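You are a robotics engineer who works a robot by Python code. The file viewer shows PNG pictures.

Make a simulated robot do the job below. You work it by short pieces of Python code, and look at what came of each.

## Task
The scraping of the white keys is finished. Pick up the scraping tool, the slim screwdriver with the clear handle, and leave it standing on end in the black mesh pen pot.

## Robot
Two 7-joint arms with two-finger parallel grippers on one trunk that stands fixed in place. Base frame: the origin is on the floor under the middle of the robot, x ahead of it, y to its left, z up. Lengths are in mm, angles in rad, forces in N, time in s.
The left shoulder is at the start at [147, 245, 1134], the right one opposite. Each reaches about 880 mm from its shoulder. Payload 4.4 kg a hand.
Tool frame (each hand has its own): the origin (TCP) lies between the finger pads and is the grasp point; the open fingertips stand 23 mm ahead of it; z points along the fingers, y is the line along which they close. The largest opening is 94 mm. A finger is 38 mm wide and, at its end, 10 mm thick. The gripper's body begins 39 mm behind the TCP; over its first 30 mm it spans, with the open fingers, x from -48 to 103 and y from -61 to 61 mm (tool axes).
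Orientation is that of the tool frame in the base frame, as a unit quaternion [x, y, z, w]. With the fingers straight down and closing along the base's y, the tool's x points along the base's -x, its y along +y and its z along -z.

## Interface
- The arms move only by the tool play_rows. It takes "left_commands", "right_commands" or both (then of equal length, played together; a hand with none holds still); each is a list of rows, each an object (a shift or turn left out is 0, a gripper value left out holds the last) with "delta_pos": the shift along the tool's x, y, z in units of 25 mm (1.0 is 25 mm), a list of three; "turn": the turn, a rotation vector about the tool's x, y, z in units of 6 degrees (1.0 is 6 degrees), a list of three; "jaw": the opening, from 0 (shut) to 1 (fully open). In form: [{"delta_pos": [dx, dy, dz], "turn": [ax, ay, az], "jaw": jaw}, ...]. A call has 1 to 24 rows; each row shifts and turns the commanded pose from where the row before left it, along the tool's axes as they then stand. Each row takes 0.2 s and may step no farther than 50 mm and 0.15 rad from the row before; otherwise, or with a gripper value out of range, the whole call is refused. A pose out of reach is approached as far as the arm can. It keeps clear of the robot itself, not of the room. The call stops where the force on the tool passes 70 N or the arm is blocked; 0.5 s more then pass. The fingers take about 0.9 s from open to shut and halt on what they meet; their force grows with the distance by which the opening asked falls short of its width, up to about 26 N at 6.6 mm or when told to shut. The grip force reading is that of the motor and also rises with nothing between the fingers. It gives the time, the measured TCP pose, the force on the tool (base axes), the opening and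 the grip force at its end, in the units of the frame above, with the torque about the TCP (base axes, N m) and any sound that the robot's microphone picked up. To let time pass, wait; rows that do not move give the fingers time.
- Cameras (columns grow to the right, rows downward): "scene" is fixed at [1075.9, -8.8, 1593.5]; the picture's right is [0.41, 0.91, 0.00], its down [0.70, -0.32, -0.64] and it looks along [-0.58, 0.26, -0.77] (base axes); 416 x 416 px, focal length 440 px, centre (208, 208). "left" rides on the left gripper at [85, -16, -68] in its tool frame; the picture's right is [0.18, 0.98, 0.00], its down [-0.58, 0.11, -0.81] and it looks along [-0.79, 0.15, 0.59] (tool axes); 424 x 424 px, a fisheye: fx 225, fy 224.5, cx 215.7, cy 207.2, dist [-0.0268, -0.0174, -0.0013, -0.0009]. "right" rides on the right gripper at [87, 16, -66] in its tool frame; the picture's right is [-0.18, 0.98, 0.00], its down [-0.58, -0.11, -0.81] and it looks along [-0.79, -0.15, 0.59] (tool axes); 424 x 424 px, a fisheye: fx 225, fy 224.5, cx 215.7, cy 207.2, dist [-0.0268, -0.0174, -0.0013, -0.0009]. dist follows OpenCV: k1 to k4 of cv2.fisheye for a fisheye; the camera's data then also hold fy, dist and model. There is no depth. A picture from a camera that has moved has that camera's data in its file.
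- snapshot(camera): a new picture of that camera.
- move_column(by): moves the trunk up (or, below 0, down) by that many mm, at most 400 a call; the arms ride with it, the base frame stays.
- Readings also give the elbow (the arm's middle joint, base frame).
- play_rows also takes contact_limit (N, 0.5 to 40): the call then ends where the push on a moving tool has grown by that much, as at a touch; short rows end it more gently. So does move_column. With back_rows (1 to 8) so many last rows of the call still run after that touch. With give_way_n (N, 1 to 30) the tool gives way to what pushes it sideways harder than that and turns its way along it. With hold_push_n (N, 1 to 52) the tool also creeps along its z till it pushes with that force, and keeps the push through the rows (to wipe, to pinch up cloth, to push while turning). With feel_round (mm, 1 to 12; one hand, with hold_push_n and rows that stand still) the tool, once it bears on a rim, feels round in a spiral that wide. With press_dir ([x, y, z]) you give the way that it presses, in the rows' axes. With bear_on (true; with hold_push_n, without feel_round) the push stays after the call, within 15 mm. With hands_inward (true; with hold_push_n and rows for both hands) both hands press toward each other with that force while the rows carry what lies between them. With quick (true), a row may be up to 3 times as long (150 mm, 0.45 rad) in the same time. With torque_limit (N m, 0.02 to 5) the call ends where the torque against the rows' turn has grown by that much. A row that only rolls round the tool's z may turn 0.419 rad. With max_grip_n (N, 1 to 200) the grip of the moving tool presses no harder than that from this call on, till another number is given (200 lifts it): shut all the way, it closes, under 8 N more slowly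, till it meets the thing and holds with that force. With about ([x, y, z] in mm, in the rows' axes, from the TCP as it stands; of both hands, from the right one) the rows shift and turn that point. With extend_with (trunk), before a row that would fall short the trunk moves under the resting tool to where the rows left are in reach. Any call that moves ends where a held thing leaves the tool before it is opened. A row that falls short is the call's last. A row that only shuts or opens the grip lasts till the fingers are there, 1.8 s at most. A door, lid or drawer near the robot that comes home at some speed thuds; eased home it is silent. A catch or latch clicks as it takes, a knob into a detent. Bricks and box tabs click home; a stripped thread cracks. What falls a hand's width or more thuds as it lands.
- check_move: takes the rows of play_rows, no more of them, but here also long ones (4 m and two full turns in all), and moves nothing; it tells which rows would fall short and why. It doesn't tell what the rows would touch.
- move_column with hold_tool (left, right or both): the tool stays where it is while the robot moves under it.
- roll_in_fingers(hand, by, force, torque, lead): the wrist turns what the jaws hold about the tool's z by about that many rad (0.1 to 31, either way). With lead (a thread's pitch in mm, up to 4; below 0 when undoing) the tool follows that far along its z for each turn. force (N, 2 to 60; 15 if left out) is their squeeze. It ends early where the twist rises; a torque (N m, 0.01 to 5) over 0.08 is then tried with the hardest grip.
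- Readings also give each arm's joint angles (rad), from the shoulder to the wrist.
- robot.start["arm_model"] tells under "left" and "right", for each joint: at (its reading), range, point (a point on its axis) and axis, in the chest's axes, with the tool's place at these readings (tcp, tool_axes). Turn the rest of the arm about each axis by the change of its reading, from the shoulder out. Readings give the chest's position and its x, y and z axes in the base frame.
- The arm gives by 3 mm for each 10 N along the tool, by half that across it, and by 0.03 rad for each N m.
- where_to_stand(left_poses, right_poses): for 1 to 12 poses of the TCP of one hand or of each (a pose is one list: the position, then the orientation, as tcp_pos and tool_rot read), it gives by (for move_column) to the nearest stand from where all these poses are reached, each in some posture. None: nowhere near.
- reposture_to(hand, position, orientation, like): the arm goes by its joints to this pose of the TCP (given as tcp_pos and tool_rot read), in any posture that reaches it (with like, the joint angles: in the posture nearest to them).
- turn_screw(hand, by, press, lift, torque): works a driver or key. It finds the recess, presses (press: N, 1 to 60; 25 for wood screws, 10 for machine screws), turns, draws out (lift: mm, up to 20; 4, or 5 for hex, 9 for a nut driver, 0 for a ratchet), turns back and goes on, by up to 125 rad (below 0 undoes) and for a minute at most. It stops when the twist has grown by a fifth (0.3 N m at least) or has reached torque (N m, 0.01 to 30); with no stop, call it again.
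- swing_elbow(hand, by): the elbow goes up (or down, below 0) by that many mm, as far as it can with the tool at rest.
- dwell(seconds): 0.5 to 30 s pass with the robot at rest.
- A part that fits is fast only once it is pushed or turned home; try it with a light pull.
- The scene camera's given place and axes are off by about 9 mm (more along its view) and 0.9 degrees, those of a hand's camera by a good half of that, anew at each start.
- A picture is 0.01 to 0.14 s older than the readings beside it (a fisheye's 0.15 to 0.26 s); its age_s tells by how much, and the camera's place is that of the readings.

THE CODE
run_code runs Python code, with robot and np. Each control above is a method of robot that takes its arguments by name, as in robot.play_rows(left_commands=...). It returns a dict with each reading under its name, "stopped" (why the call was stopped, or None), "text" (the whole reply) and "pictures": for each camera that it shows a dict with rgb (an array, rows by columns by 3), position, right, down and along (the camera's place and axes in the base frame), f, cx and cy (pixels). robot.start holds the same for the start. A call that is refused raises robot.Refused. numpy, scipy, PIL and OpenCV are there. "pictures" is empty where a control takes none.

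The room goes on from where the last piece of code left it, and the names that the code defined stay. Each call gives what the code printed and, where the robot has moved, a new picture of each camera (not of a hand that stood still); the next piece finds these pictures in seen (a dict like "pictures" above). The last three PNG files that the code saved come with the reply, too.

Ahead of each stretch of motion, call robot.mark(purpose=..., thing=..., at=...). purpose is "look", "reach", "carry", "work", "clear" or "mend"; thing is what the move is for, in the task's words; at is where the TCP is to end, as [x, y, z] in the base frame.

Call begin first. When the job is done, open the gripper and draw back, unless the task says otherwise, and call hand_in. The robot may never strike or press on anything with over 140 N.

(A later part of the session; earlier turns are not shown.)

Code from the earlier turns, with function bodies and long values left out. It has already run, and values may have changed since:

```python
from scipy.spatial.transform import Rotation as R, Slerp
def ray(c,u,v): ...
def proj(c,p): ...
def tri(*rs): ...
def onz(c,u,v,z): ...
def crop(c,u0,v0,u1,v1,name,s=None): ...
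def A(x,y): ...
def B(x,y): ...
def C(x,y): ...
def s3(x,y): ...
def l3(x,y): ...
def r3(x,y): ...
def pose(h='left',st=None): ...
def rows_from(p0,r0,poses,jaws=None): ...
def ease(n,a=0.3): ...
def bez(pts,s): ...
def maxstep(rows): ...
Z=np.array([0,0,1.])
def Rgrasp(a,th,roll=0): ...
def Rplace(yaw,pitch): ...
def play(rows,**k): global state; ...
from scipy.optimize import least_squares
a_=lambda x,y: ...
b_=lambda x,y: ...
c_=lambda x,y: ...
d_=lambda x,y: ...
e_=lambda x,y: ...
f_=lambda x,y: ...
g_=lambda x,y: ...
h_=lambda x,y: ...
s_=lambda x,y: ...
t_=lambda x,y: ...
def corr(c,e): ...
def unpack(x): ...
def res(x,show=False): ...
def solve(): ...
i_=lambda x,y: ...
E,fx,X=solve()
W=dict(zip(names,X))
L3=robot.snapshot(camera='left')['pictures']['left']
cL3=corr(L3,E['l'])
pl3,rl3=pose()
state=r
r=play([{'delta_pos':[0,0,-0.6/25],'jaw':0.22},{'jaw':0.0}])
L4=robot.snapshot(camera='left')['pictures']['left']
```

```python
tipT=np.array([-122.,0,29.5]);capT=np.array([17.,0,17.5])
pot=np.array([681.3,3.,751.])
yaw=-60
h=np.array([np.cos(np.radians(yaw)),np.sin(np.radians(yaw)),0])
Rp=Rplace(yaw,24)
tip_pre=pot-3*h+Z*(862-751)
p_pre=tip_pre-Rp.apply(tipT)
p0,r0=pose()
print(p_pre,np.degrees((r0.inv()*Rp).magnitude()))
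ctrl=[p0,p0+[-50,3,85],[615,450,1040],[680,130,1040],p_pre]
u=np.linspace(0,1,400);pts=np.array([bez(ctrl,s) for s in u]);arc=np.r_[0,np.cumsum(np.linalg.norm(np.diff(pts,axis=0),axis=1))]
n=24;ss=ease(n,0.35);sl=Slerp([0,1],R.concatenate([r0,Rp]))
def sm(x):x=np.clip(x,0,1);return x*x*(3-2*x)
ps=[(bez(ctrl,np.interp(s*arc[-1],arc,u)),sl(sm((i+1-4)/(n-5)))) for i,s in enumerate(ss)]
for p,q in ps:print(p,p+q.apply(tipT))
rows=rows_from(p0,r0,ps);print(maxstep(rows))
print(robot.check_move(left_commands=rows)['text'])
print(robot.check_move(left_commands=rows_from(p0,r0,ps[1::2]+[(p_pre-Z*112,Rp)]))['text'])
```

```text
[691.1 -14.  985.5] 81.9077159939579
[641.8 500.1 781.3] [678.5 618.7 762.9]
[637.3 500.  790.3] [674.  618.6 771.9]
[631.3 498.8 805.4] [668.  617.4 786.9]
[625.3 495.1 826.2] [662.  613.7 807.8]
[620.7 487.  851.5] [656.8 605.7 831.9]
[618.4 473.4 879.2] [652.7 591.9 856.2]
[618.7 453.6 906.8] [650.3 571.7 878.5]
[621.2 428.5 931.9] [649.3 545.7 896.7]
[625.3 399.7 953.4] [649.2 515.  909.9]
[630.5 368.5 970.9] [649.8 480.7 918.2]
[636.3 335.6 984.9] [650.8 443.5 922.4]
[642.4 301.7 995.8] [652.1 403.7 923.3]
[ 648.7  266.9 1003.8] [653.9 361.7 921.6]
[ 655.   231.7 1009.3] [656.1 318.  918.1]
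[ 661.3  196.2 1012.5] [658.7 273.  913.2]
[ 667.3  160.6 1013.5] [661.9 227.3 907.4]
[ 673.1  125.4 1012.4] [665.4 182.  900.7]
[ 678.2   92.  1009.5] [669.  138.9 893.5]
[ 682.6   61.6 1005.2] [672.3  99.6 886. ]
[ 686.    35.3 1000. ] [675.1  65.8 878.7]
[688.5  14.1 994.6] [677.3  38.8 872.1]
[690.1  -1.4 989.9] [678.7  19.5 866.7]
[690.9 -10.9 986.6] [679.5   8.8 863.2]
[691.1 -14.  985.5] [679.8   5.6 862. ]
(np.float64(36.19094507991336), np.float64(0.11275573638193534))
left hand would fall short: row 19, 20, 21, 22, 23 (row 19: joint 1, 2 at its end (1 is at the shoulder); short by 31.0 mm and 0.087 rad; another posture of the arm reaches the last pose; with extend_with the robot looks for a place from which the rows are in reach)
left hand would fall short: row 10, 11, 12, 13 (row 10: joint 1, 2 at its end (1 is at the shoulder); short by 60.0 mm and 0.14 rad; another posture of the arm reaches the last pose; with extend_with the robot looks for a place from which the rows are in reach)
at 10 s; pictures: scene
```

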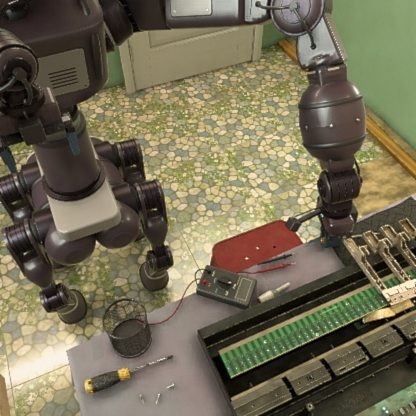

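```python
AM=robot.start['arm_model']['left']
q_at=np.array(AM['at']);Pts=np.array(AM['point']);Ax=np.array(AM['axis']);Ax/=np.linalg.norm(Ax,axis=1)[:,None];rng=np.array(AM['range'])
def chest(st=None):
    st=st or state
    return np.array(st['chest position']),R.from_matrix(np.array(st['chest axes']).T)
def fk(q,ch=None):
    cp,cr=ch or chest()
    Rm=np.eye(3);t=np.zeros(3);J=[]
    for i in range(7):
        J.append(Rm@Pts[i]+t)
        Ri=R.from_rotvec(Ax[i]*(q[i]-q_at[i])).as_matrix()
        t=t+Rm@(Pts[i]-Ri@Pts[i]);Rm=Rm@Ri
    p=Rm@np.array(AM['tcp'])+t;M=Rm@np.array(AM['tool_axes']).T
    return cp+cr.apply(p),cr*R.from_matrix(M),cp+cr.apply(np.array(J))
qn=np.array(state['left_joint angles']);p,rr,J=fk(qn);print(p,rr.as_quat().round(3).tolist(),J)
def ik(p,r,q0,ch=None,w=0.5):
    def f(q):
        a,b,_=fk(q,ch);return np.r_[a-p,300*(r.inv()*b).as_rotvec(),w*(q-q0)]
    s=least_squares(f,np.clip(q0,rng[:,0]+.011,rng[:,1]-.011),bounds=(rng[:,0]+.01,rng[:,1]-.01))
    return s.x,np.linalg.norm(s.fun[:6])
for yaw_ in (-60,-75,-90,-100,-110,-120):
  for pit in (24,):
    h_=np.array([np.cos(np.radians(yaw_)),np.sin(np.radians(yaw_)),0]);Rp_=Rplace(yaw_,pit)
    pp=pot-3*h_+Z*111-Rp_.apply(tipT)
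    q1,e1=ik(pp,Rp_,qn);q2,e2=ik(pp-Z*111,Rp_,q1)
    print(yaw_,pit,q1.round(2).tolist(),round(e1,1),q2.round(2).tolist(),round(e2,1),fk(q2)[2][3])
    print('   ',robot.check_move(left_commands=rows_from(p0,r0,[(p0+[-25,-10,90],r0),(pp,Rp_),(pp-Z*111,Rp_)]))['text'])
```

```text
[642.4 499.6 776.2] [-0.598, 0.8, -0.003, 0.057] [[ 144.9  170.8 1131.2]
 [ 131.   241.  1150.1]
 [ 210.3  316.2 1175.7]
 [ 409.8  486.2 1207.7]
 [ 492.5  502.1 1129.4]
 [ 627.   489.2  937.2]
 [ 632.3  492.8  882.5]]
-60 24 [-1.14, 2.56, 1.35, 1.97, 2.85, 0.09, 1.99] 95.2 [-1.14, 2.56, 1.18, 1.99, 2.27, 0.17, 2.51] 148.0 [ 419.1  471.7 1220.4]
    left hand would fall short: row 2, 3 (row 2: joint 1, 2 at its end (1 is at the shoulder); short by 142.0 mm and 0.384 rad; another posture of the arm reaches the last pose; with extend_with the robot looks for a place from which the rows are in reach)
-75 24 [-1.14, 2.56, 1.39, 1.92, 2.85, -0.14, 1.89] 99.1 [-1.14, 2.56, 1.25, 1.97, 2.85, -0.06, 1.83] 155.7 [ 419.5  470.6 1222.2]
    left hand would fall short: row 2, 3 (row 2: joint 1, 2 at its end (1 is at the shoulder); short by 162.0 mm and 0.419 rad; another posture of the arm reaches the last pose; with extend_with the robot looks for a place from which the rows are in reach)
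-90 24 [-1.14, 2.56, 1.41, 1.88, 2.85, -0.38, 1.79] 113.0 [-1.14, 2.56, 1.27, 1.93, 2.85, -0.28, 1.7] 167.4 [ 419.6  470.3 1222.8]
    left hand would fall short: row 2, 3 (row 2: joint 1, 2 at its end (1 is at the shoulder); short by 189.0 mm and 0.471 rad; another posture of the arm reaches the last pose; with extend_with the robot looks for a place from which the rows are in reach)
-100 24 [-1.14, 2.56, 1.43, 1.85, 2.85, -0.53, 1.71] 125.4 [-1.14, 2.56, 1.27, 1.9, 2.85, -0.43, 1.6] 177.1 [ 419.6  470.2 1223. ]
    left hand would fall short: row 2, 3 (row 2: joint 1, 2 at its end (1 is at the shoulder); short by 209.0 mm and 0.489 rad; another posture of the arm reaches the last pose; with extend_with the robot looks for a place from which the rows are in reach)
-110 24 [-1.14, 2.56, 1.44, 1.82, 2.85, -0.68, 1.62] 139.2 [-1.14, 2.56, 1.28, 1.87, 2.85, -0.57, 1.5] 187.8 [ 419.6  470.2 1223.1]
    left hand would fall short: row 2, 3 (row 2: joint 1, 2 at its end (1 is at the shoulder); short by 225.0 mm and 0.541 rad; another posture of the arm reaches the last pose; with extend_with the robot looks for a place from which the rows are in reach)
-120 24 [-1.14, 2.56, 1.44, 1.8, 2.85, -0.83, 1.53] 153.8 [-1.14, 2.56, 1.28, 1.85, 2.85, -0.71, 1.4] 199.2 [ 419.6  470.2 1223.1]
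    left hand would fall short: row 2, 3 (row 2: joint 1, 2 at its end (1 is at the shoulder); short by 241.0 mm and 0.593 rad; another posture of the arm reaches the last pose; with extend_with the robot looks for a place from which the rows are in reach)
at 10 s; pictures: scene
```

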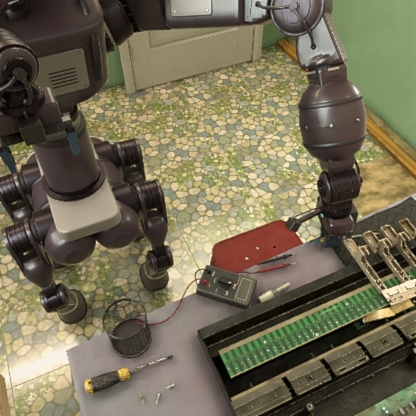

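```python
rs=np.random.default_rng(0)
def dev(P_,a_,b_):
    d=b_-a_;t=np.clip((P_-a_)@d/(d@d),0,1);return np.linalg.norm(P_-(a_+t[:,None]*d),axis=1).max()
def sim(qa,qb,n=21):
    o=[fk(qa+(qb-qa)*s) for s in np.linspace(0,1,n)]
    P_=np.array([x[0] for x in o]);T_=np.array([x[0]+x[1].apply(tipT) for x in o]);El=np.array([x[2][3] for x in o])
    rot=sum((o[i][1].inv()*o[i+1][1]).magnitude() for i in range(n-1))
    return P_,T_,El,rot
pL=np.array([600,480,930.]);rL=r0
qL,e=ik(pL,rL,qn);print(qL.round(2).tolist(),e)
cands=[]
for yaw_ in (-30,-45,-60,-75):
    h_=np.array([np.cos(np.radians(yaw_)),np.sin(np.radians(yaw_)),0]);Rp_=Rplace(yaw_,24)
    pp=pot-3*h_+Z*160-Rp_.apply(tipT)
    sols=[]
    for k in range(25):
        q0=rs.uniform(rng[:,0],rng[:,1]);q0[:2]=rs.uniform([.3,0],[2.5,1.5]);q0[3]=1.7
        q,e=ik(pp,Rp_,q0,w=0.05)
        if e<1 and all(np.abs(q-s).max()>0.3 for s in sols):sols.append(q)
    for q in sols:
        P_,T_,El,rot=sim(qL,q)
        cands.append((np.linalg.norm(np.diff(P_,axis=0),axis=1).sum(),yaw_,q,dev(P_,P_[0],P_[-1]),T_[:,2].min(),El[-1],rot))
cands.sort(key=lambda c:c[0])
for c in cands[:25]:print(round(c[0]),c[1],c[2].round(2).tolist(),'dev',round(c[3]),'tipmin',round(c[4]),'elb',c[5],'rot',round(c[6],2))
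```

```text
[-0.67, 2.2, 0.6, 1.77, 1.83, -0.9, 1.74] 0.0018368160720350247
616 -60 [2.21, 0.99, -1.97, 1.93, 2.8, 0.22, 2.23] dev 68 tipmin 816 elb [ 495.1  388.2 1274.6] rot 1.98
623 -75 [2.01, 1.03, -1.72, 1.83, 2.85, -0.12, 1.95] dev 66 tipmin 820 elb [ 497.   414.9 1221.5] rot 1.89
653 -45 [2.5, 0.8, -2.33, 1.99, 2.85, 0.56, 2.57] dev 76 tipmin 793 elb [ 485.8  308.2 1352.2] rot 2.33
667 -75 [1.74, 1.02, -1.35, 1.83, 1.9, -0.3, 2.76] dev 81 tipmin 818 elb [ 493.9  434.1 1148.2] rot 1.93
707 -60 [1.37, 0.86, -0.84, 1.92, 1.03, -0.69, -2.84] dev 86 tipmin 885 elb [ 478.5  423.2 1025.3] rot 5.31
710 -60 [1.76, 1.03, -1.38, 1.93, 0.85, -0.36, -2.37] dev 95 tipmin 899 elb [ 493.9  434.  1154.3] rot 5.26
725 -45 [1.67, 0.98, -1.25, 2.0, 0.53, -0.69, -2.04] dev 92 tipmin 892 elb [ 497.2  427.2 1122. ] rot 5.07
746 -30 [1.76, 0.94, -1.36, 2.03, 0.37, -0.97, -1.72] dev 94 tipmin 884 elb [ 509.6  406.  1144.1] rot 4.87
746 -45 [1.36, 0.82, -0.85, 1.99, -2.51, 0.87, 0.72] dev 142 tipmin 893 elb [ 481.6  412.4 1017. ] rot 5.21
749 -30 [1.51, 0.85, -1.05, 2.03, -2.75, 1.06, 1.15] dev 135 tipmin 877 elb [ 499.8  404.6 1060.9] rot 5.27
750 -45 [1.22, 0.67, -0.63, 1.98, 0.65, -1.0, -2.65] dev 93 tipmin 862 elb [465.  381.7 953. ] rot 5.12
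750 -75 [2.17, 0.99, -1.94, 1.83, 0.79, 0.17, -2.19] dev 116 tipmin 904 elb [ 496.7  393.6 1262.7] rot 5.4
754 -45 [1.13, 0.53, -0.49, 1.98, -2.52, 1.11, 0.33] dev 143 tipmin 882 elb [449.4 347.4 910.4] rot 5.2
754 -45 [2.08, 1.0, -1.78, 2.0, 0.22, -0.55, -1.43] dev 103 tipmin 900 elb [ 501.1  398.6 1239.9] rot 5.04
756 -60 [1.34, 0.83, -0.8, 1.92, -2.11, 0.72, 0.27] dev 148 tipmin 903 elb [ 476.3  419.1 1013.6] rot 5.2
761 -60 [1.12, 0.52, -0.41, 1.91, -2.18, 1.07, -0.02] dev 153 tipmin 896 elb [447.1 346.8 907.2] rot 5.22
761 -30 [1.17, 0.53, -0.57, 2.01, -2.8, 1.24, 0.64] dev 137 tipmin 865 elb [458.3 340.7 918.6] rot 5.22
764 -60 [2.09, 1.02, -1.81, 1.93, 0.11, -0.21, -1.44] dev 114 tipmin 905 elb [ 496.2  406.9 1242.1] rot 5.19
770 -60 [1.6, 0.99, -1.17, 1.93, -2.17, 0.47, 0.55] dev 149 tipmin 908 elb [ 489.9  436.9 1106. ] rot 5.18
770 -30 [1.31, 0.7, -0.77, 2.02, 0.38, -1.16, -2.27] dev 98 tipmin 853 elb [481.1 380.3 980.2] rot 4.89
773 -75 [1.35, 0.83, -0.78, 1.82, -1.62, 0.72, -0.26] dev 154 tipmin 910 elb [ 478.1  417.2 1015.3] rot 5.26
775 -30 [2.28, 0.89, -1.99, 2.03, 0.23, -0.82, -1.13] dev 108 tipmin 893 elb [ 504.7  349.9 1290.6] rot 4.9
789 -60 [2.19, 1.0, -1.94, 1.93, -0.25, -0.22, -1.02] dev 121 tipmin 907 elb [ 495.4  392.7 1267.6] rot 5.16
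790 -75 [1.65, 1.0, -1.23, 1.83, -1.35, 0.38, -0.31] dev 145 tipmin 911 elb [ 491.9  436.  1121.9] rot 5.24
798 -75 [1.95, 1.03, -1.64, 1.83, -0.65, 0.15, -0.86] dev 135 tipmin 911 elb [ 496.7  420.8 1205.9] rot 5.27
at 10 s; pictures: none, as the robot has not moved
```

```python
def ik_elb(p,r,ez,q0):
    def f(q):
        a,b,J=fk(q);return np.r_[a-p,300*(r.inv()*b).as_rotvec(),0.3*(J[3][2]-ez),0.05*(q-q0)]
    s=least_squares(f,np.clip(q0,rng[:,0]+.011,rng[:,1]-.011),bounds=(rng[:,0]+.01,rng[:,1]-.01))
    return s.x,np.linalg.norm(s.fun[:6])
pL=np.array([605,480,950.]);qL,e=ik(pL,r0,qn);print(qL.round(2).tolist(),e)
best={}
for yaw_ in (-75,-85,-95,-105):
  for ez in (1080,1130,1180,1230):
    h_=np.array([np.cos(np.radians(yaw_)),np.sin(np.radians(yaw_)),0]);Rp_=Rplace(yaw_,24)
    pp=pot-3*h_+Z*150-Rp_.apply(tipT)
    q,e=ik_elb(pp,Rp_,ez,np.array([1.8,1.0,-1.4,1.8,2.2,-0.4,2.3]))
    P_,T_,El,rot=sim(qL,q)
    qq=q
    for k in range(1,6):qq,e2=ik(pp-Z*30*k,Rp_,qq)
    best[yaw_,ez]=(pp,Rp_,q)
    print(yaw_,ez,q.round(2).tolist(),round(e,1),'dev',round(dev(P_,P_[0],P_[-1])),'zmin',round(P_[:,2].min()),'tipmin',T_[T_[:,2].argmin()],'rot',round(rot,2),'end',qq.round(2).tolist(),round(e2,1))
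```

```text
[-0.65, 2.18, 0.64, 1.76, 1.83, -0.97, 1.72] 0.0017944496406645375
-75 1080 [1.52, 0.95, -1.07, 1.82, 1.67, -0.48, 2.86] 0.0 dev 84 zmin 925 tipmin [677.9 401.2 816. ] rot 1.91 end [1.29, 0.82, -1.1, 1.68, 1.71, -0.38, 2.53] 0.0
-75 1130 [1.68, 1.01, -1.3, 1.83, 1.84, -0.33, 2.79] 0.0 dev 83 zmin 929 tipmin [687.  378.  818.7] rot 1.91 end [1.39, 0.86, -1.25, 1.68, 1.86, -0.28, 2.46] 0.0
-75 1180 [1.86, 1.03, -1.54, 1.83, 2.19, -0.18, 2.52] 0.0 dev 78 zmin 931 tipmin [680.6 396.  818.1] rot 1.87 end [1.5, 0.88, -1.41, 1.68, 2.13, -0.18, 2.27] 0.0
-75 1230 [2.0, 1.02, -1.72, 1.83, 2.85, -0.12, 1.93] 2.0 dev 66 zmin 941 tipmin [674.7 401.3 824. ] rot 1.86 end [1.6, 0.89, -1.55, 1.68, 2.74, -0.11, 1.73] 0.0
-85 1080 [1.53, 0.93, -1.07, 1.75, 2.04, -0.58, 2.44] 0.0 dev 79 zmin 926 tipmin [679.3 393.5 814.9] rot 1.88 end [1.29, 0.79, -1.07, 1.6, 2.04, -0.55, 2.14] 0.0
-85 1130 [1.69, 0.99, -1.3, 1.75, 2.31, -0.45, 2.26] 0.0 dev 76 zmin 931 tipmin [672.8 419.5 818.1] rot 1.86 end [1.41, 0.84, -1.26, 1.6, 2.28, -0.44, 1.99] 0.0
-85 1180 [1.87, 1.01, -1.55, 1.75, 2.72, -0.36, 1.94] 0.0 dev 69 zmin 935 tipmin [680.2 381.3 818.8] rot 1.85 end [1.55, 0.87, -1.47, 1.6, 2.67, -0.35, 1.7] 0.0
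-85 1230 [1.94, 1.01, -1.64, 1.76, 2.85, -0.34, 1.84] 4.1 dev 66 zmin 937 tipmin [682.  366.  820.5] rot 1.86 end [1.59, 0.87, -1.53, 1.6, 2.8, -0.33, 1.59] 0.0
-95 1080 [1.55, 0.9, -1.07, 1.66, 2.27, -0.74, 2.16] 0.0 dev 77 zmin 924 tipmin [678.2 391.2 811. ] rot 1.91 end [1.33, 0.77, -1.09, 1.51, 2.24, -0.72, 1.9] 0.0
-95 1130 [1.7, 0.96, -1.31, 1.66, 2.53, -0.63, 1.98] 0.0 dev 74 zmin 928 tipmin [670.2 417.3 813.2] rot 1.89 end [1.46, 0.82, -1.3, 1.51, 2.5, -0.62, 1.74] 0.0
-95 1180 [1.87, 0.98, -1.55, 1.66, 2.85, -0.57, 1.74] 0.2 dev 69 zmin 929 tipmin [675.3 383.1 812. ] rot 1.89 end [1.6, 0.84, -1.52, 1.51, 2.82, -0.55, 1.51] 0.0
-95 1230 [1.9, 0.98, -1.57, 1.67, 2.85, -0.56, 1.75] 5.4 dev 68 zmin 930 tipmin [675.8 380.  813.8] rot 1.88 end [1.61, 0.84, -1.53, 1.51, 2.83, -0.55, 1.5] 0.0
-105 1080 [1.57, 0.86, -1.07, 1.57, 2.39, -0.92, 1.98] 0.0 dev 78 zmin 919 tipmin [675.3 391.9 804.6] rot 1.96 end [1.37, 0.74, -1.11, 1.41, 2.35, -0.9, 1.74] 0.0
-105 1130 [1.72, 0.92, -1.32, 1.57, 2.64, -0.83, 1.81] 0.0 dev 75 zmin 921 tipmin [665.7 418.9 805.3] rot 1.94 end [1.51, 0.79, -1.34, 1.41, 2.6, -0.81, 1.59] 0.0
-105 1180 [1.85, 0.94, -1.51, 1.57, 2.85, -0.78, 1.66] 1.2 dev 72 zmin 920 tipmin [668.9 393.2 803.4] rot 1.94 end [1.62, 0.8, -1.52, 1.41, 2.82, -0.77, 1.44] 0.0
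-105 1230 [1.87, 0.94, -1.53, 1.58, 2.85, -0.77, 1.67] 6.1 dev 72 zmin 922 tipmin [669.5 390.8 805.2] rot 1.93 end [1.62, 0.8, -1.53, 1.41, 2.82, -0.77, 1.44] 0.0
at 10 s; pictures: none, as the robot has not moved
```

```python
yaw=-85;h=np.array([np.cos(np.radians(yaw)),np.sin(np.radians(yaw)),0]);Rp=Rplace(yaw,24)
pp=pot-3*h+Z*140-Rp.apply(tipT)
qP,e=ik_elb(pp,Rp,1130,best[-85,1130][2])
pL=np.array([605,475,975.]);qL,e=ik(pL,r0,qn)
for s in np.linspace(0,1,15):
    p,q,J=fk(qL+(qP-qL)*s);print(round(s,2),p,'tip',p+q.apply(tipT),'cam',p+q.apply([100,-16,-68]),'elb',J[3],'wr',J[5])
ctrl=[p0,p0+[-42,0,70],pL-[0,-10,70],pL]
pts=np.array([bez(ctrl,s) for s in u]);arc=np.r_[0,np.cumsum(np.linalg.norm(np.diff(pts,axis=0),axis=1))]
ps=[(bez(ctrl,np.interp(s*arc[-1],arc,u)),r0) for s in ease(10,0.4)]
rows=rows_from(p0,r0,ps);print(maxstep(rows),[ (p+q.apply(tipT)).round().tolist() for p,q in ps])
print(robot.check_move(left_commands=rows)['text'])
```

```text
0.0 [605. 475. 975.] tip [641.7 593.6 956.6] cam [ 586.   370.4 1034.8] elb [ 286.3  559.  1276. ] wr [ 589.3  464.5 1135.9]
0.07 [600.5 499.9 987. ] tip [624.1 620.5 961.3] cam [ 589.5  398.5 1053.9] elb [ 258.   573.5 1270.8] wr [ 573.5  499.6 1146.8]
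0.14 [597.  516.4 990.1] tip [609.2 635.8 953.4] cam [ 592.1  421.4 1066.5] elb [ 234.5  587.  1256.2] wr [ 558.6  528.5 1147. ]
0.21 [596.9 523.  985.4] tip [600.4 637.9 935.1] cam [ 596.   437.5 1072.4] elb [ 217.9  598.5 1233.8] wr [ 547.6  549.3 1137.4]
0.29 [602.  518.4 975. ] tip [599.7 625.7 910. ] cam [ 602.7  445.1 1072.6] elb [ 210.   607.3 1205.7] wr [ 542.9  560.3 1119.9]
0.36 [613.  501.7 961.9] tip [607.6 598.5 882.3] cam [ 613.6  442.9 1068.8] elb [ 211.7  612.4 1174.5] wr [ 545.9  559.9 1097.4]
0.43 [629.3 472.6 949.2] tip [623.1 556.9 856.4] cam [ 628.9  429.8 1063.5] elb [ 223.4  613.1 1142.8] wr [ 556.9  547.3 1073.4]
0.5 [649.3 431.6 939.9] tip [643.8 502.  836.1] cam [ 647.7  405.1 1058.9] elb [ 244.5  608.7 1113.5] wr [ 574.8  522.3 1051.5]
0.57 [670.5 379.7 936. ] tip [666.2 436.2 824. ] cam [ 668.3  369.  1057.5] elb [ 274.   598.8 1089. ] wr [ 597.3  485.3 1034.7]
0.64 [689.8 319.  938.8] tip [686.5 362.4 821.1] cam [ 688.3  322.2 1060.7] elb [ 309.9  583.1 1071.8] wr [ 621.5  437.8 1025.2]
0.71 [704.1 251.8 948.1] tip [701.4 284.3 826.9] cam [ 704.9  266.4 1069.2] elb [ 349.9  561.7 1063.4] wr [ 644.   381.8 1023.8]
0.79 [711.2 181.4 962.7] tip [708.3 205.9 839.6] cam [ 715.4  203.9 1082.5] elb [ 391.4  534.8 1064.9] wr [ 661.8  320.1 1030.3]
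0.86 [709.7 111.  980.3] tip [706.5 131.2 856.4] cam [ 717.8  137.5 1099.1] elb [ 431.6  503.  1076.8] wr [ 672.6  255.6 1043.3]
0.93 [699.8  44.  998.4] tip [696.6  63.5 874.4] cam [ 711.5   70.5 1116.8] elb [ 467.8  467.  1098.8] wr [ 675.3  191.5 1060.8]
1.0 [ 683.   -16.6 1014.5] tip [681.   6. 891.] cam [ 697.1    6.2 1133.5] elb [ 497.4  427.7 1130. ] wr [ 670.1  130.8 1080.4]
(np.float64(28.81034865795915), np.float64(0.0)) [[677.0, 619.0, 765.0], [670.0, 618.0, 779.0], [660.0, 617.0, 801.0], [651.0, 614.0, 827.0], [646.0, 610.0, 855.0], [643.0, 606.0, 884.0], [642.0, 601.0, 912.0], [642.0, 597.0, 935.0], [642.0, 594.0, 951.0], [642.0, 594.0, 957.0]]
every row is in reach
at 10 s; pictures: scene
```

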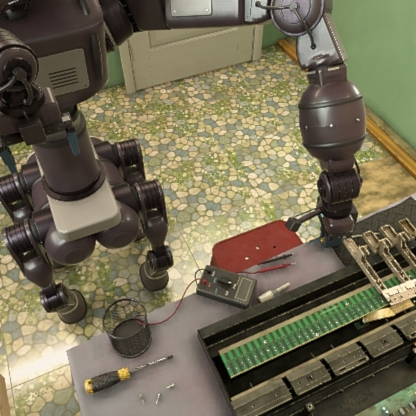

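```python
robot.mark(purpose='carry',thing='slim screwdriver with the clear handle, to the black mesh pen pot',at=[683,-17,876])
r=play(rows)
qL=np.array(state['left_joint angles'])
qP,e=ik_elb(pp,Rp,1130,qP);print(qP.round(2).tolist(),e)
for s in np.linspace(0,1,15):
    p,q,J=fk(qL+(qP-qL)*s);print(round(s,2),p,'tip',p+q.apply(tipT))
L5=robot.snapshot(camera='left')['pictures']['left']
crop(L5,160,120,290,250,'a.png',9)
```

```text
clock: 12.1
left_tcp_pos: [605.7, 477.1, 971.6]
left_tool_rot: [-0.598, 0.799, -0.001, 0.057]
left_force: [-0.4, -0.7, -0.8]
left_ft_torque: [-0.02, 0.01, 0.02]
left_opening: 15.0
left_grasp_force: 26.1
left_joint angles: [-0.421, 2.238, 0.396, 1.775, 1.939, -0.939, 1.684]
left_elbow: [300.5, 534.6, 1305.8]
right_tcp_pos: [458.4, -34.6, 1101.7]
right_tool_rot: [0.0, 1.0, 0.0, -0.001]
right_force: [0.4, -2.0, 0.7]
right_ft_torque: [-0.03, 0.01, 0.0]
right_opening: 94.2
right_grasp_force: 0.0
right_joint angles: [1.827, 0.812, -0.904, 2.257, 1.815, -1.833, 1.878]
right_elbow: [529.6, -359.4, 1165.8]
left joints allow a turn about the tool's z of: [4.712, -1.571]
trunk travel left (down, up): [-148.0, 240.0]
chest position: [126.5, 0.0, 1138.6]
chest axes: [[0.9278, 0.0, -0.373], [0.0, 1.0, 0.0], [0.373, 0.0, 0.9278]]
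[1.7, 0.99, -1.33, 1.75, 2.35, -0.43, 2.21] 4.217645929901231e-08
0.0 [604.7 477.  970.7] tip [641.3 595.6 952.1]
0.07 [601.4 500.8 982.4] tip [624.6 621.3 956. ]
0.14 [599.2 515.8 985.1] tip [611.  634.9 947.3]
0.21 [600.4 520.7 980.3] tip [603.5 635.2 928.9]
0.29 [606.6 514.7 970.3] tip [603.9 621.4 904.4]
0.36 [618.1 497.  958. ] tip [612.4 593.5 877.9]
0.43 [634.3 467.6 946.3] tip [627.8 551.9 853.5]
0.5 [653.8 427.  937.9] tip [647.7 498.  834.5]
0.57 [674.  376.2 934.6] tip [669.  433.9 823.3]
0.64 [692.3 317.  937.6] tip [688.3 362.3 820.6]
0.71 [705.9 251.6 946.8] tip [702.5 286.3 826.3]
0.79 [712.6 182.7 961.2] tip [709.3 209.5 838.6]
0.86 [710.9 113.1 978.8] tip [707.6 135.1 855.3]
0.93 [700.8  45.8 997.3] tip [697.6  66.4 873.6]
1.0 [ 683.   -16.6 1014.5] tip [681.   6. 891.]
a.png origin 160 120 scale 9
at 12 s; pictures: scene, left, a.png
```

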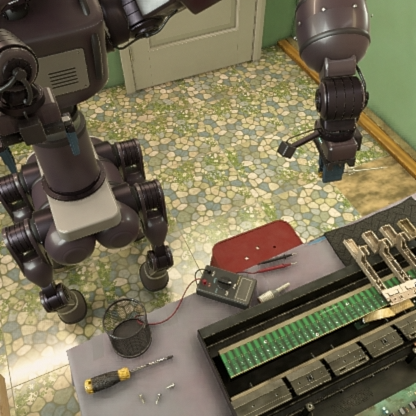

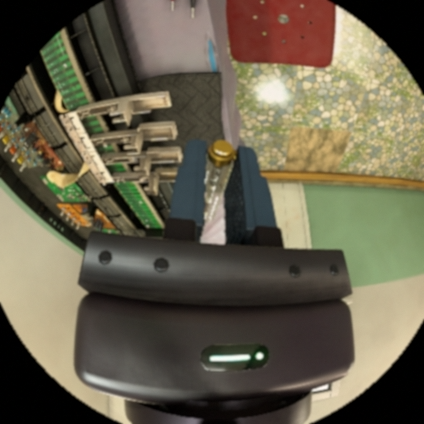

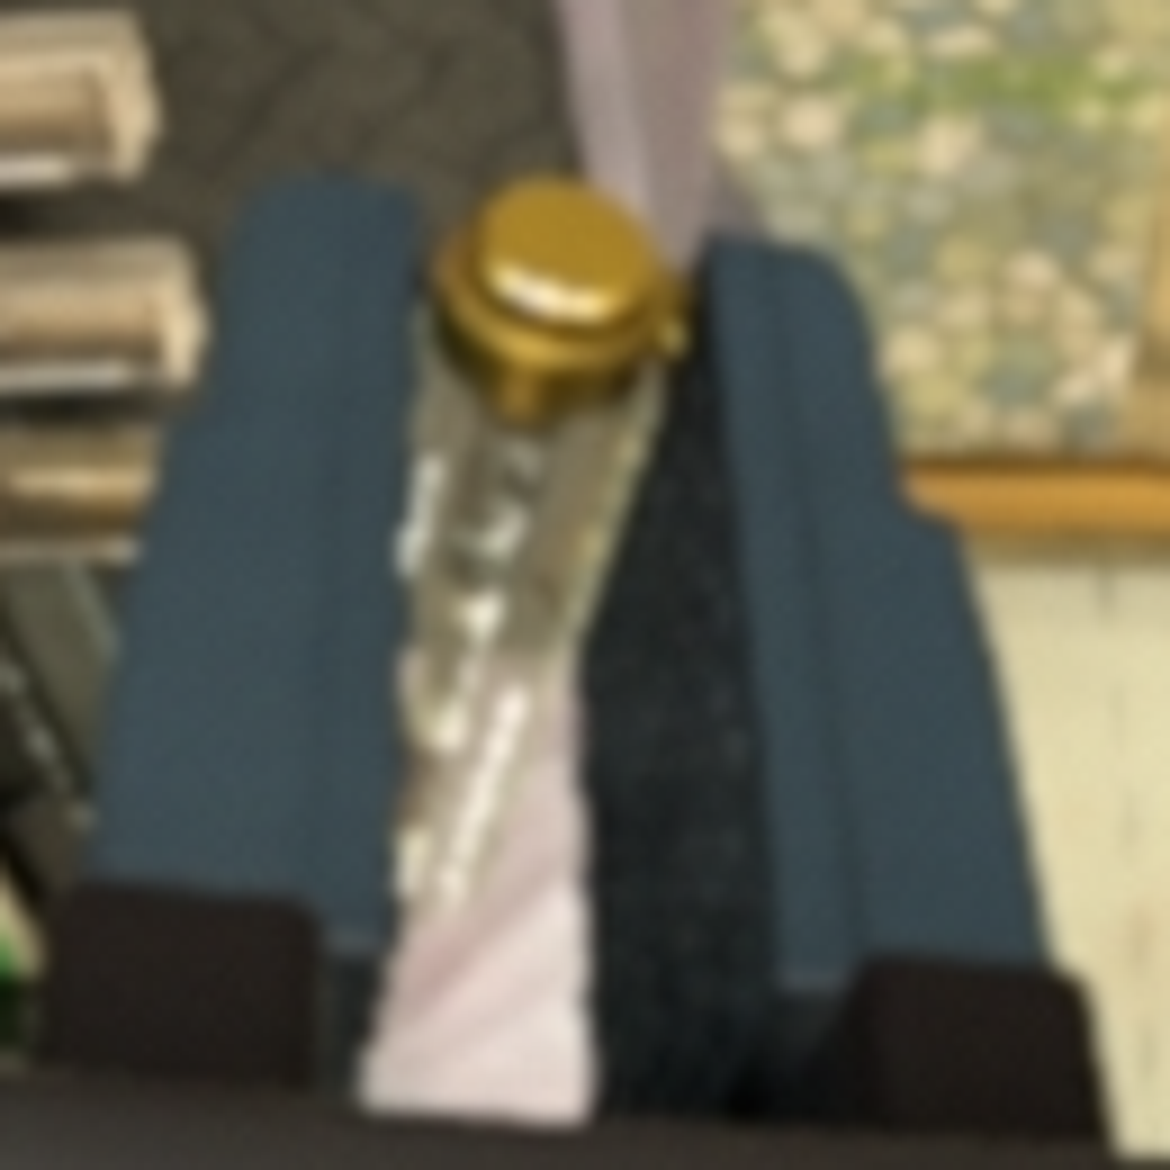

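```python
r=robot.reposture_to(hand='left',position=pp.tolist(),orientation=Rp.as_quat().tolist(),like=qP.tolist());state=r;print(r['text'])
st6=state
L6=robot.snapshot(camera='left')['pictures']['left'];S6=robot.snapshot(camera='scene')['pictures']['scene'];R6=robot.snapshot(camera='right')['pictures']['right']
crop(S6,50,220,200,370,'a.png');crop(R6,200,100,350,250,'b.png');crop(L6,130,90,310,270,'c.png')
```

```text
Traceback (most recent call last):
  File "code22", line 2, in <module>
    r=robot.reposture_to(hand='left',position=pp.tolist(),orientation=Rp.as_quat().tolist(),like=qP.tolist());state=r;print(r['text'])
Refused: it found no way there; nothing moved
at 12 s; pictures: scene
```

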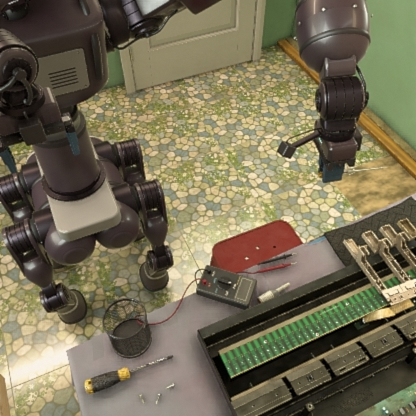

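```python
p1,r1=pose()
ps=[fk(qL+(qP-qL)*s)[:2] for s in ease(24,0.25)]
rows=rows_from(p1,r1,ps);print(maxstep(rows))
print(robot.check_move(left_commands=rows)['text'])
print(robot.check_move(left_commands=rows_from(p1,r1,[(pp,Rp)]))['text'])
print(robot.where_to_stand(left_poses=[list(pp)+list(Rp.as_quat()),list(pp-Z*140)+list(Rp.as_quat())])['text'])
```

```text
(np.float64(50.91609993776146), np.float64(0.11725040220065419))
left hand would fall short: row 13, 14, 15, 16, 17, 18, 19, 20, 21, 22, 23, 24 (row 13: joint 1, 5 at its end (1 is at the shoulder); short by 28.0 mm and 0.087 rad; another posture of the arm reaches the last pose; with extend_with the robot looks for a place from which the rows are in reach)
left hand would fall short: row 1 (row 1: joint 1, 2 at its end (1 is at the shoulder); short by 137.0 mm and 0.332 rad; another posture of the arm reaches the last pose; with extend_with the robot looks for a place from which the rows are in reach)
by: 0.0
at 12 s; pictures: scene
```

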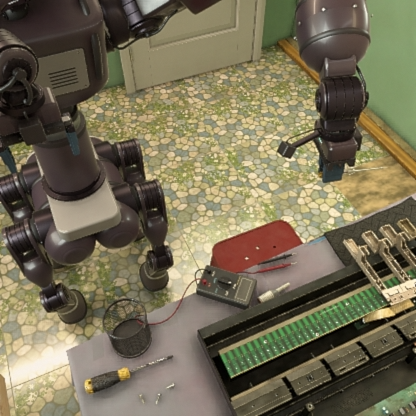

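```python
def metrics(qa,qb):
    P_,T_,El,rot=sim(qa,qb,41)
    lin=P_[0]+np.linspace(0,1,41)[:,None]*(P_[-1]-P_[0])
    k=T_[:,1]>470
    return dict(dev=round(dev(P_,P_[0],P_[-1])),pdev=round(np.linalg.norm(P_-lin,axis=1).max()),sink=round(min(P_[0,2],P_[-1,2])-P_[:,2].min()),tipmin=T_[T_[:,2].argmin()].round().tolist(),tipkey=T_[k][-1].round().tolist())
print(metrics(qL,qP))
opts={}
for ty,tz in ((6,891),(60,900),(120,910),(180,915),(240,920)):
  for yaw_,pit in ((-85,24),(-85,40)):
    for ez in (1130,1190):
        Rp_=Rplace(yaw_,pit);p_=np.array([675,ty,tz])-Rp_.apply(tipT)
        q,e=ik_elb(p_,Rp_,ez,qP);opts[ty,pit,ez]=(p_,Rp_,q)
        print(ty,pit,ez,p_,q.round(2).tolist(),round(e,1),metrics(qL,q))
```

```text
{'dev': 79, 'pdev': 207, 'sink': 36, 'tipmin': [684.0, 381.0, 820.0], 'tipkey': [655.0, 477.0, 830.0]}
6 24 1130 [ 677.   -16.6 1014.5] [1.69, 0.99, -1.33, 1.77, 2.33, -0.42, 2.24] 0.0 {'dev': 78, 'pdev': 205, 'sink': 35, 'tipmin': [681.0, 379.0, 821.0], 'tipkey': [654.0, 475.0, 830.0]}
6 24 1190 [ 677.   -16.6 1014.5] [1.9, 1.01, -1.62, 1.77, 2.85, -0.32, 1.81] 0.3 {'dev': 69, 'pdev': 184, 'sink': 29, 'tipmin': [682.0, 361.0, 824.0], 'tipkey': [648.0, 480.0, 835.0]}
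6 40 1130 [ 679.9  -49.6 1003.4] [1.74, 0.87, -1.28, 1.7, 1.86, -0.68, 2.71] 0.0 {'dev': 96, 'pdev': 236, 'sink': 55, 'tipmin': [675.0, 392.0, 809.0], 'tipkey': [643.0, 492.0, 820.0]}
6 40 1190 [ 679.9  -49.6 1003.4] [1.94, 0.89, -1.56, 1.7, 2.11, -0.51, 2.57] 0.0 {'dev': 94, 'pdev': 222, 'sink': 53, 'tipmin': [676.0, 384.0, 808.0], 'tipkey': [645.0, 487.0, 819.0]}
60 24 1130 [ 677.    37.4 1023.5] [1.63, 1.11, -1.26, 1.8, 2.4, -0.51, 2.15] 0.0 {'dev': 60, 'pdev': 182, 'sink': 20, 'tipmin': [674.0, 382.0, 839.0], 'tipkey': [643.0, 490.0, 849.0]}
60 24 1190 [ 677.    37.4 1023.5] [1.86, 1.13, -1.59, 1.81, 2.85, -0.41, 1.78] 0.0 {'dev': 54, 'pdev': 166, 'sink': 17, 'tipmin': [668.0, 390.0, 838.0], 'tipkey': [643.0, 477.0, 847.0]}
60 40 1130 [ 679.9    4.4 1012.4] [1.68, 0.99, -1.22, 1.76, 1.92, -0.73, 2.62] 0.0 {'dev': 77, 'pdev': 211, 'sink': 37, 'tipmin': [668.0, 393.0, 829.0], 'tipkey': [641.0, 485.0, 837.0]}
60 40 1190 [ 679.9    4.4 1012.4] [1.89, 1.02, -1.52, 1.76, 2.16, -0.56, 2.48] 0.0 {'dev': 75, 'pdev': 199, 'sink': 37, 'tipmin': [670.0, 387.0, 826.0], 'tipkey': [643.0, 481.0, 834.0]}
120 24 1130 [ 677.    97.4 1033.5] [1.54, 1.22, -1.16, 1.82, 2.47, -0.62, 2.06] 0.0 {'dev': 42, 'pdev': 160, 'sink': 3, 'tipmin': [664.0, 394.0, 858.0], 'tipkey': [643.0, 472.0, 863.0]}
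120 24 1190 [ 677.    97.4 1033.5] [1.81, 1.26, -1.53, 1.82, 2.85, -0.53, 1.75] 0.0 {'dev': 38, 'pdev': 149, 'sink': 4, 'tipmin': [658.0, 405.0, 854.0], 'tipkey': [636.0, 482.0, 861.0]}
120 40 1130 [ 679.9   64.4 1022.4] [1.61, 1.11, -1.14, 1.8, 2.01, -0.8, 2.51] 0.0 {'dev': 56, 'pdev': 187, 'sink': 18, 'tipmin': [661.0, 403.0, 850.0], 'tipkey': [637.0, 486.0, 856.0]}
120 40 1190 [ 679.9   64.4 1022.4] [1.84, 1.16, -1.46, 1.8, 2.24, -0.64, 2.36] 0.0 {'dev': 56, 'pdev': 177, 'sink': 20, 'tipmin': [662.0, 399.0, 846.0], 'tipkey': [639.0, 483.0, 852.0]}
180 24 1130 [ 677.   157.4 1038.5] [1.44, 1.32, -1.06, 1.8, 2.54, -0.73, 1.96] 0.0 {'dev': 39, 'pdev': 141, 'sink': 0, 'tipmin': [655.0, 411.0, 872.0], 'tipkey': [636.0, 480.0, 876.0]}
180 24 1190 [ 677.   157.4 1038.5] [1.73, 1.37, -1.45, 1.81, 2.85, -0.65, 1.71] 0.3 {'dev': 39, 'pdev': 136, 'sink': 0, 'tipmin': [648.0, 425.0, 867.0], 'tipkey': [633.0, 477.0, 870.0]}
180 40 1130 [ 679.9  124.4 1027.4] [1.53, 1.22, -1.06, 1.8, 2.1, -0.87, 2.38] 0.0 {'dev': 47, 'pdev': 165, 'sink': 3, 'tipmin': [654.0, 418.0, 867.0], 'tipkey': [638.0, 474.0, 869.0]}
180 40 1190 [ 679.9  124.4 1027.4] [1.78, 1.28, -1.42, 1.81, 2.33, -0.72, 2.22] 0.0 {'dev': 47, 'pdev': 159, 'sink': 6, 'tipmin': [654.0, 415.0, 862.0], 'tipkey': [639.0, 472.0, 864.0]}
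240 24 1130 [ 677.   217.4 1043.5] [1.33, 1.4, -0.95, 1.75, 2.6, -0.86, 1.88] 0.0 {'dev': 42, 'pdev': 126, 'sink': 0, 'tipmin': [648.0, 432.0, 885.0], 'tipkey': [634.0, 479.0, 887.0]}
240 24 1190 [ 677.   217.4 1043.5] [1.63, 1.46, -1.35, 1.76, 2.85, -0.79, 1.67] 0.8 {'dev': 43, 'pdev': 125, 'sink': 0, 'tipmin': [639.0, 450.0, 879.0], 'tipkey': [630.0, 481.0, 881.0]}
240 40 1130 [ 679.9  184.4 1032.4] [1.43, 1.31, -0.96, 1.78, 2.18, -0.95, 2.25] 0.0 {'dev': 48, 'pdev': 146, 'sink': 0, 'tipmin': [647.0, 437.0, 883.0], 'tipkey': [638.0, 471.0, 884.0]}
240 40 1190 [ 679.9  184.4 1032.4] [1.72, 1.38, -1.36, 1.79, 2.41, -0.81, 2.09] 0.0 {'dev': 49, 'pdev': 143, 'sink': 0, 'tipmin': [647.0, 438.0, 876.0], 'tipkey': [637.0, 471.0, 877.0]}
at 12 s; pictures: none, as the robot has not moved
```

```python
for key in ((60,24,1130),(120,24,1130),(180,24,1130)):
    p_,Rp_,q=opts[key]
    try:
        r=robot.reposture_to(hand='left',position=p_.tolist(),orientation=Rp_.as_quat().tolist(),like=q.tolist());state=r;print(key,r['text']);break
    except robot.Refused as ex: print(key,ex)
st6=state
L6=robot.snapshot(camera='left')['pictures']['left'];S6=robot.snapshot(camera='scene')['pictures']['scene'];R6=robot.snapshot(camera='right')['pictures']['right']
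crop(S6,70,190,240,360,'a.png');crop(R6,200,100,350,250,'b.png');crop(L6,130,90,310,270,'c.png')
```

```text
(60, 24, 1130) it found no way there; nothing moved
(120, 24, 1130) it found no way there; nothing moved
(180, 24, 1130) it found no way there; nothing moved
a.png origin 70 190 scale 7
b.png origin 200 100 scale 8
c.png origin 130 90 scale 6
at 12 s; pictures: scene, a.png, b.png, c.png
```

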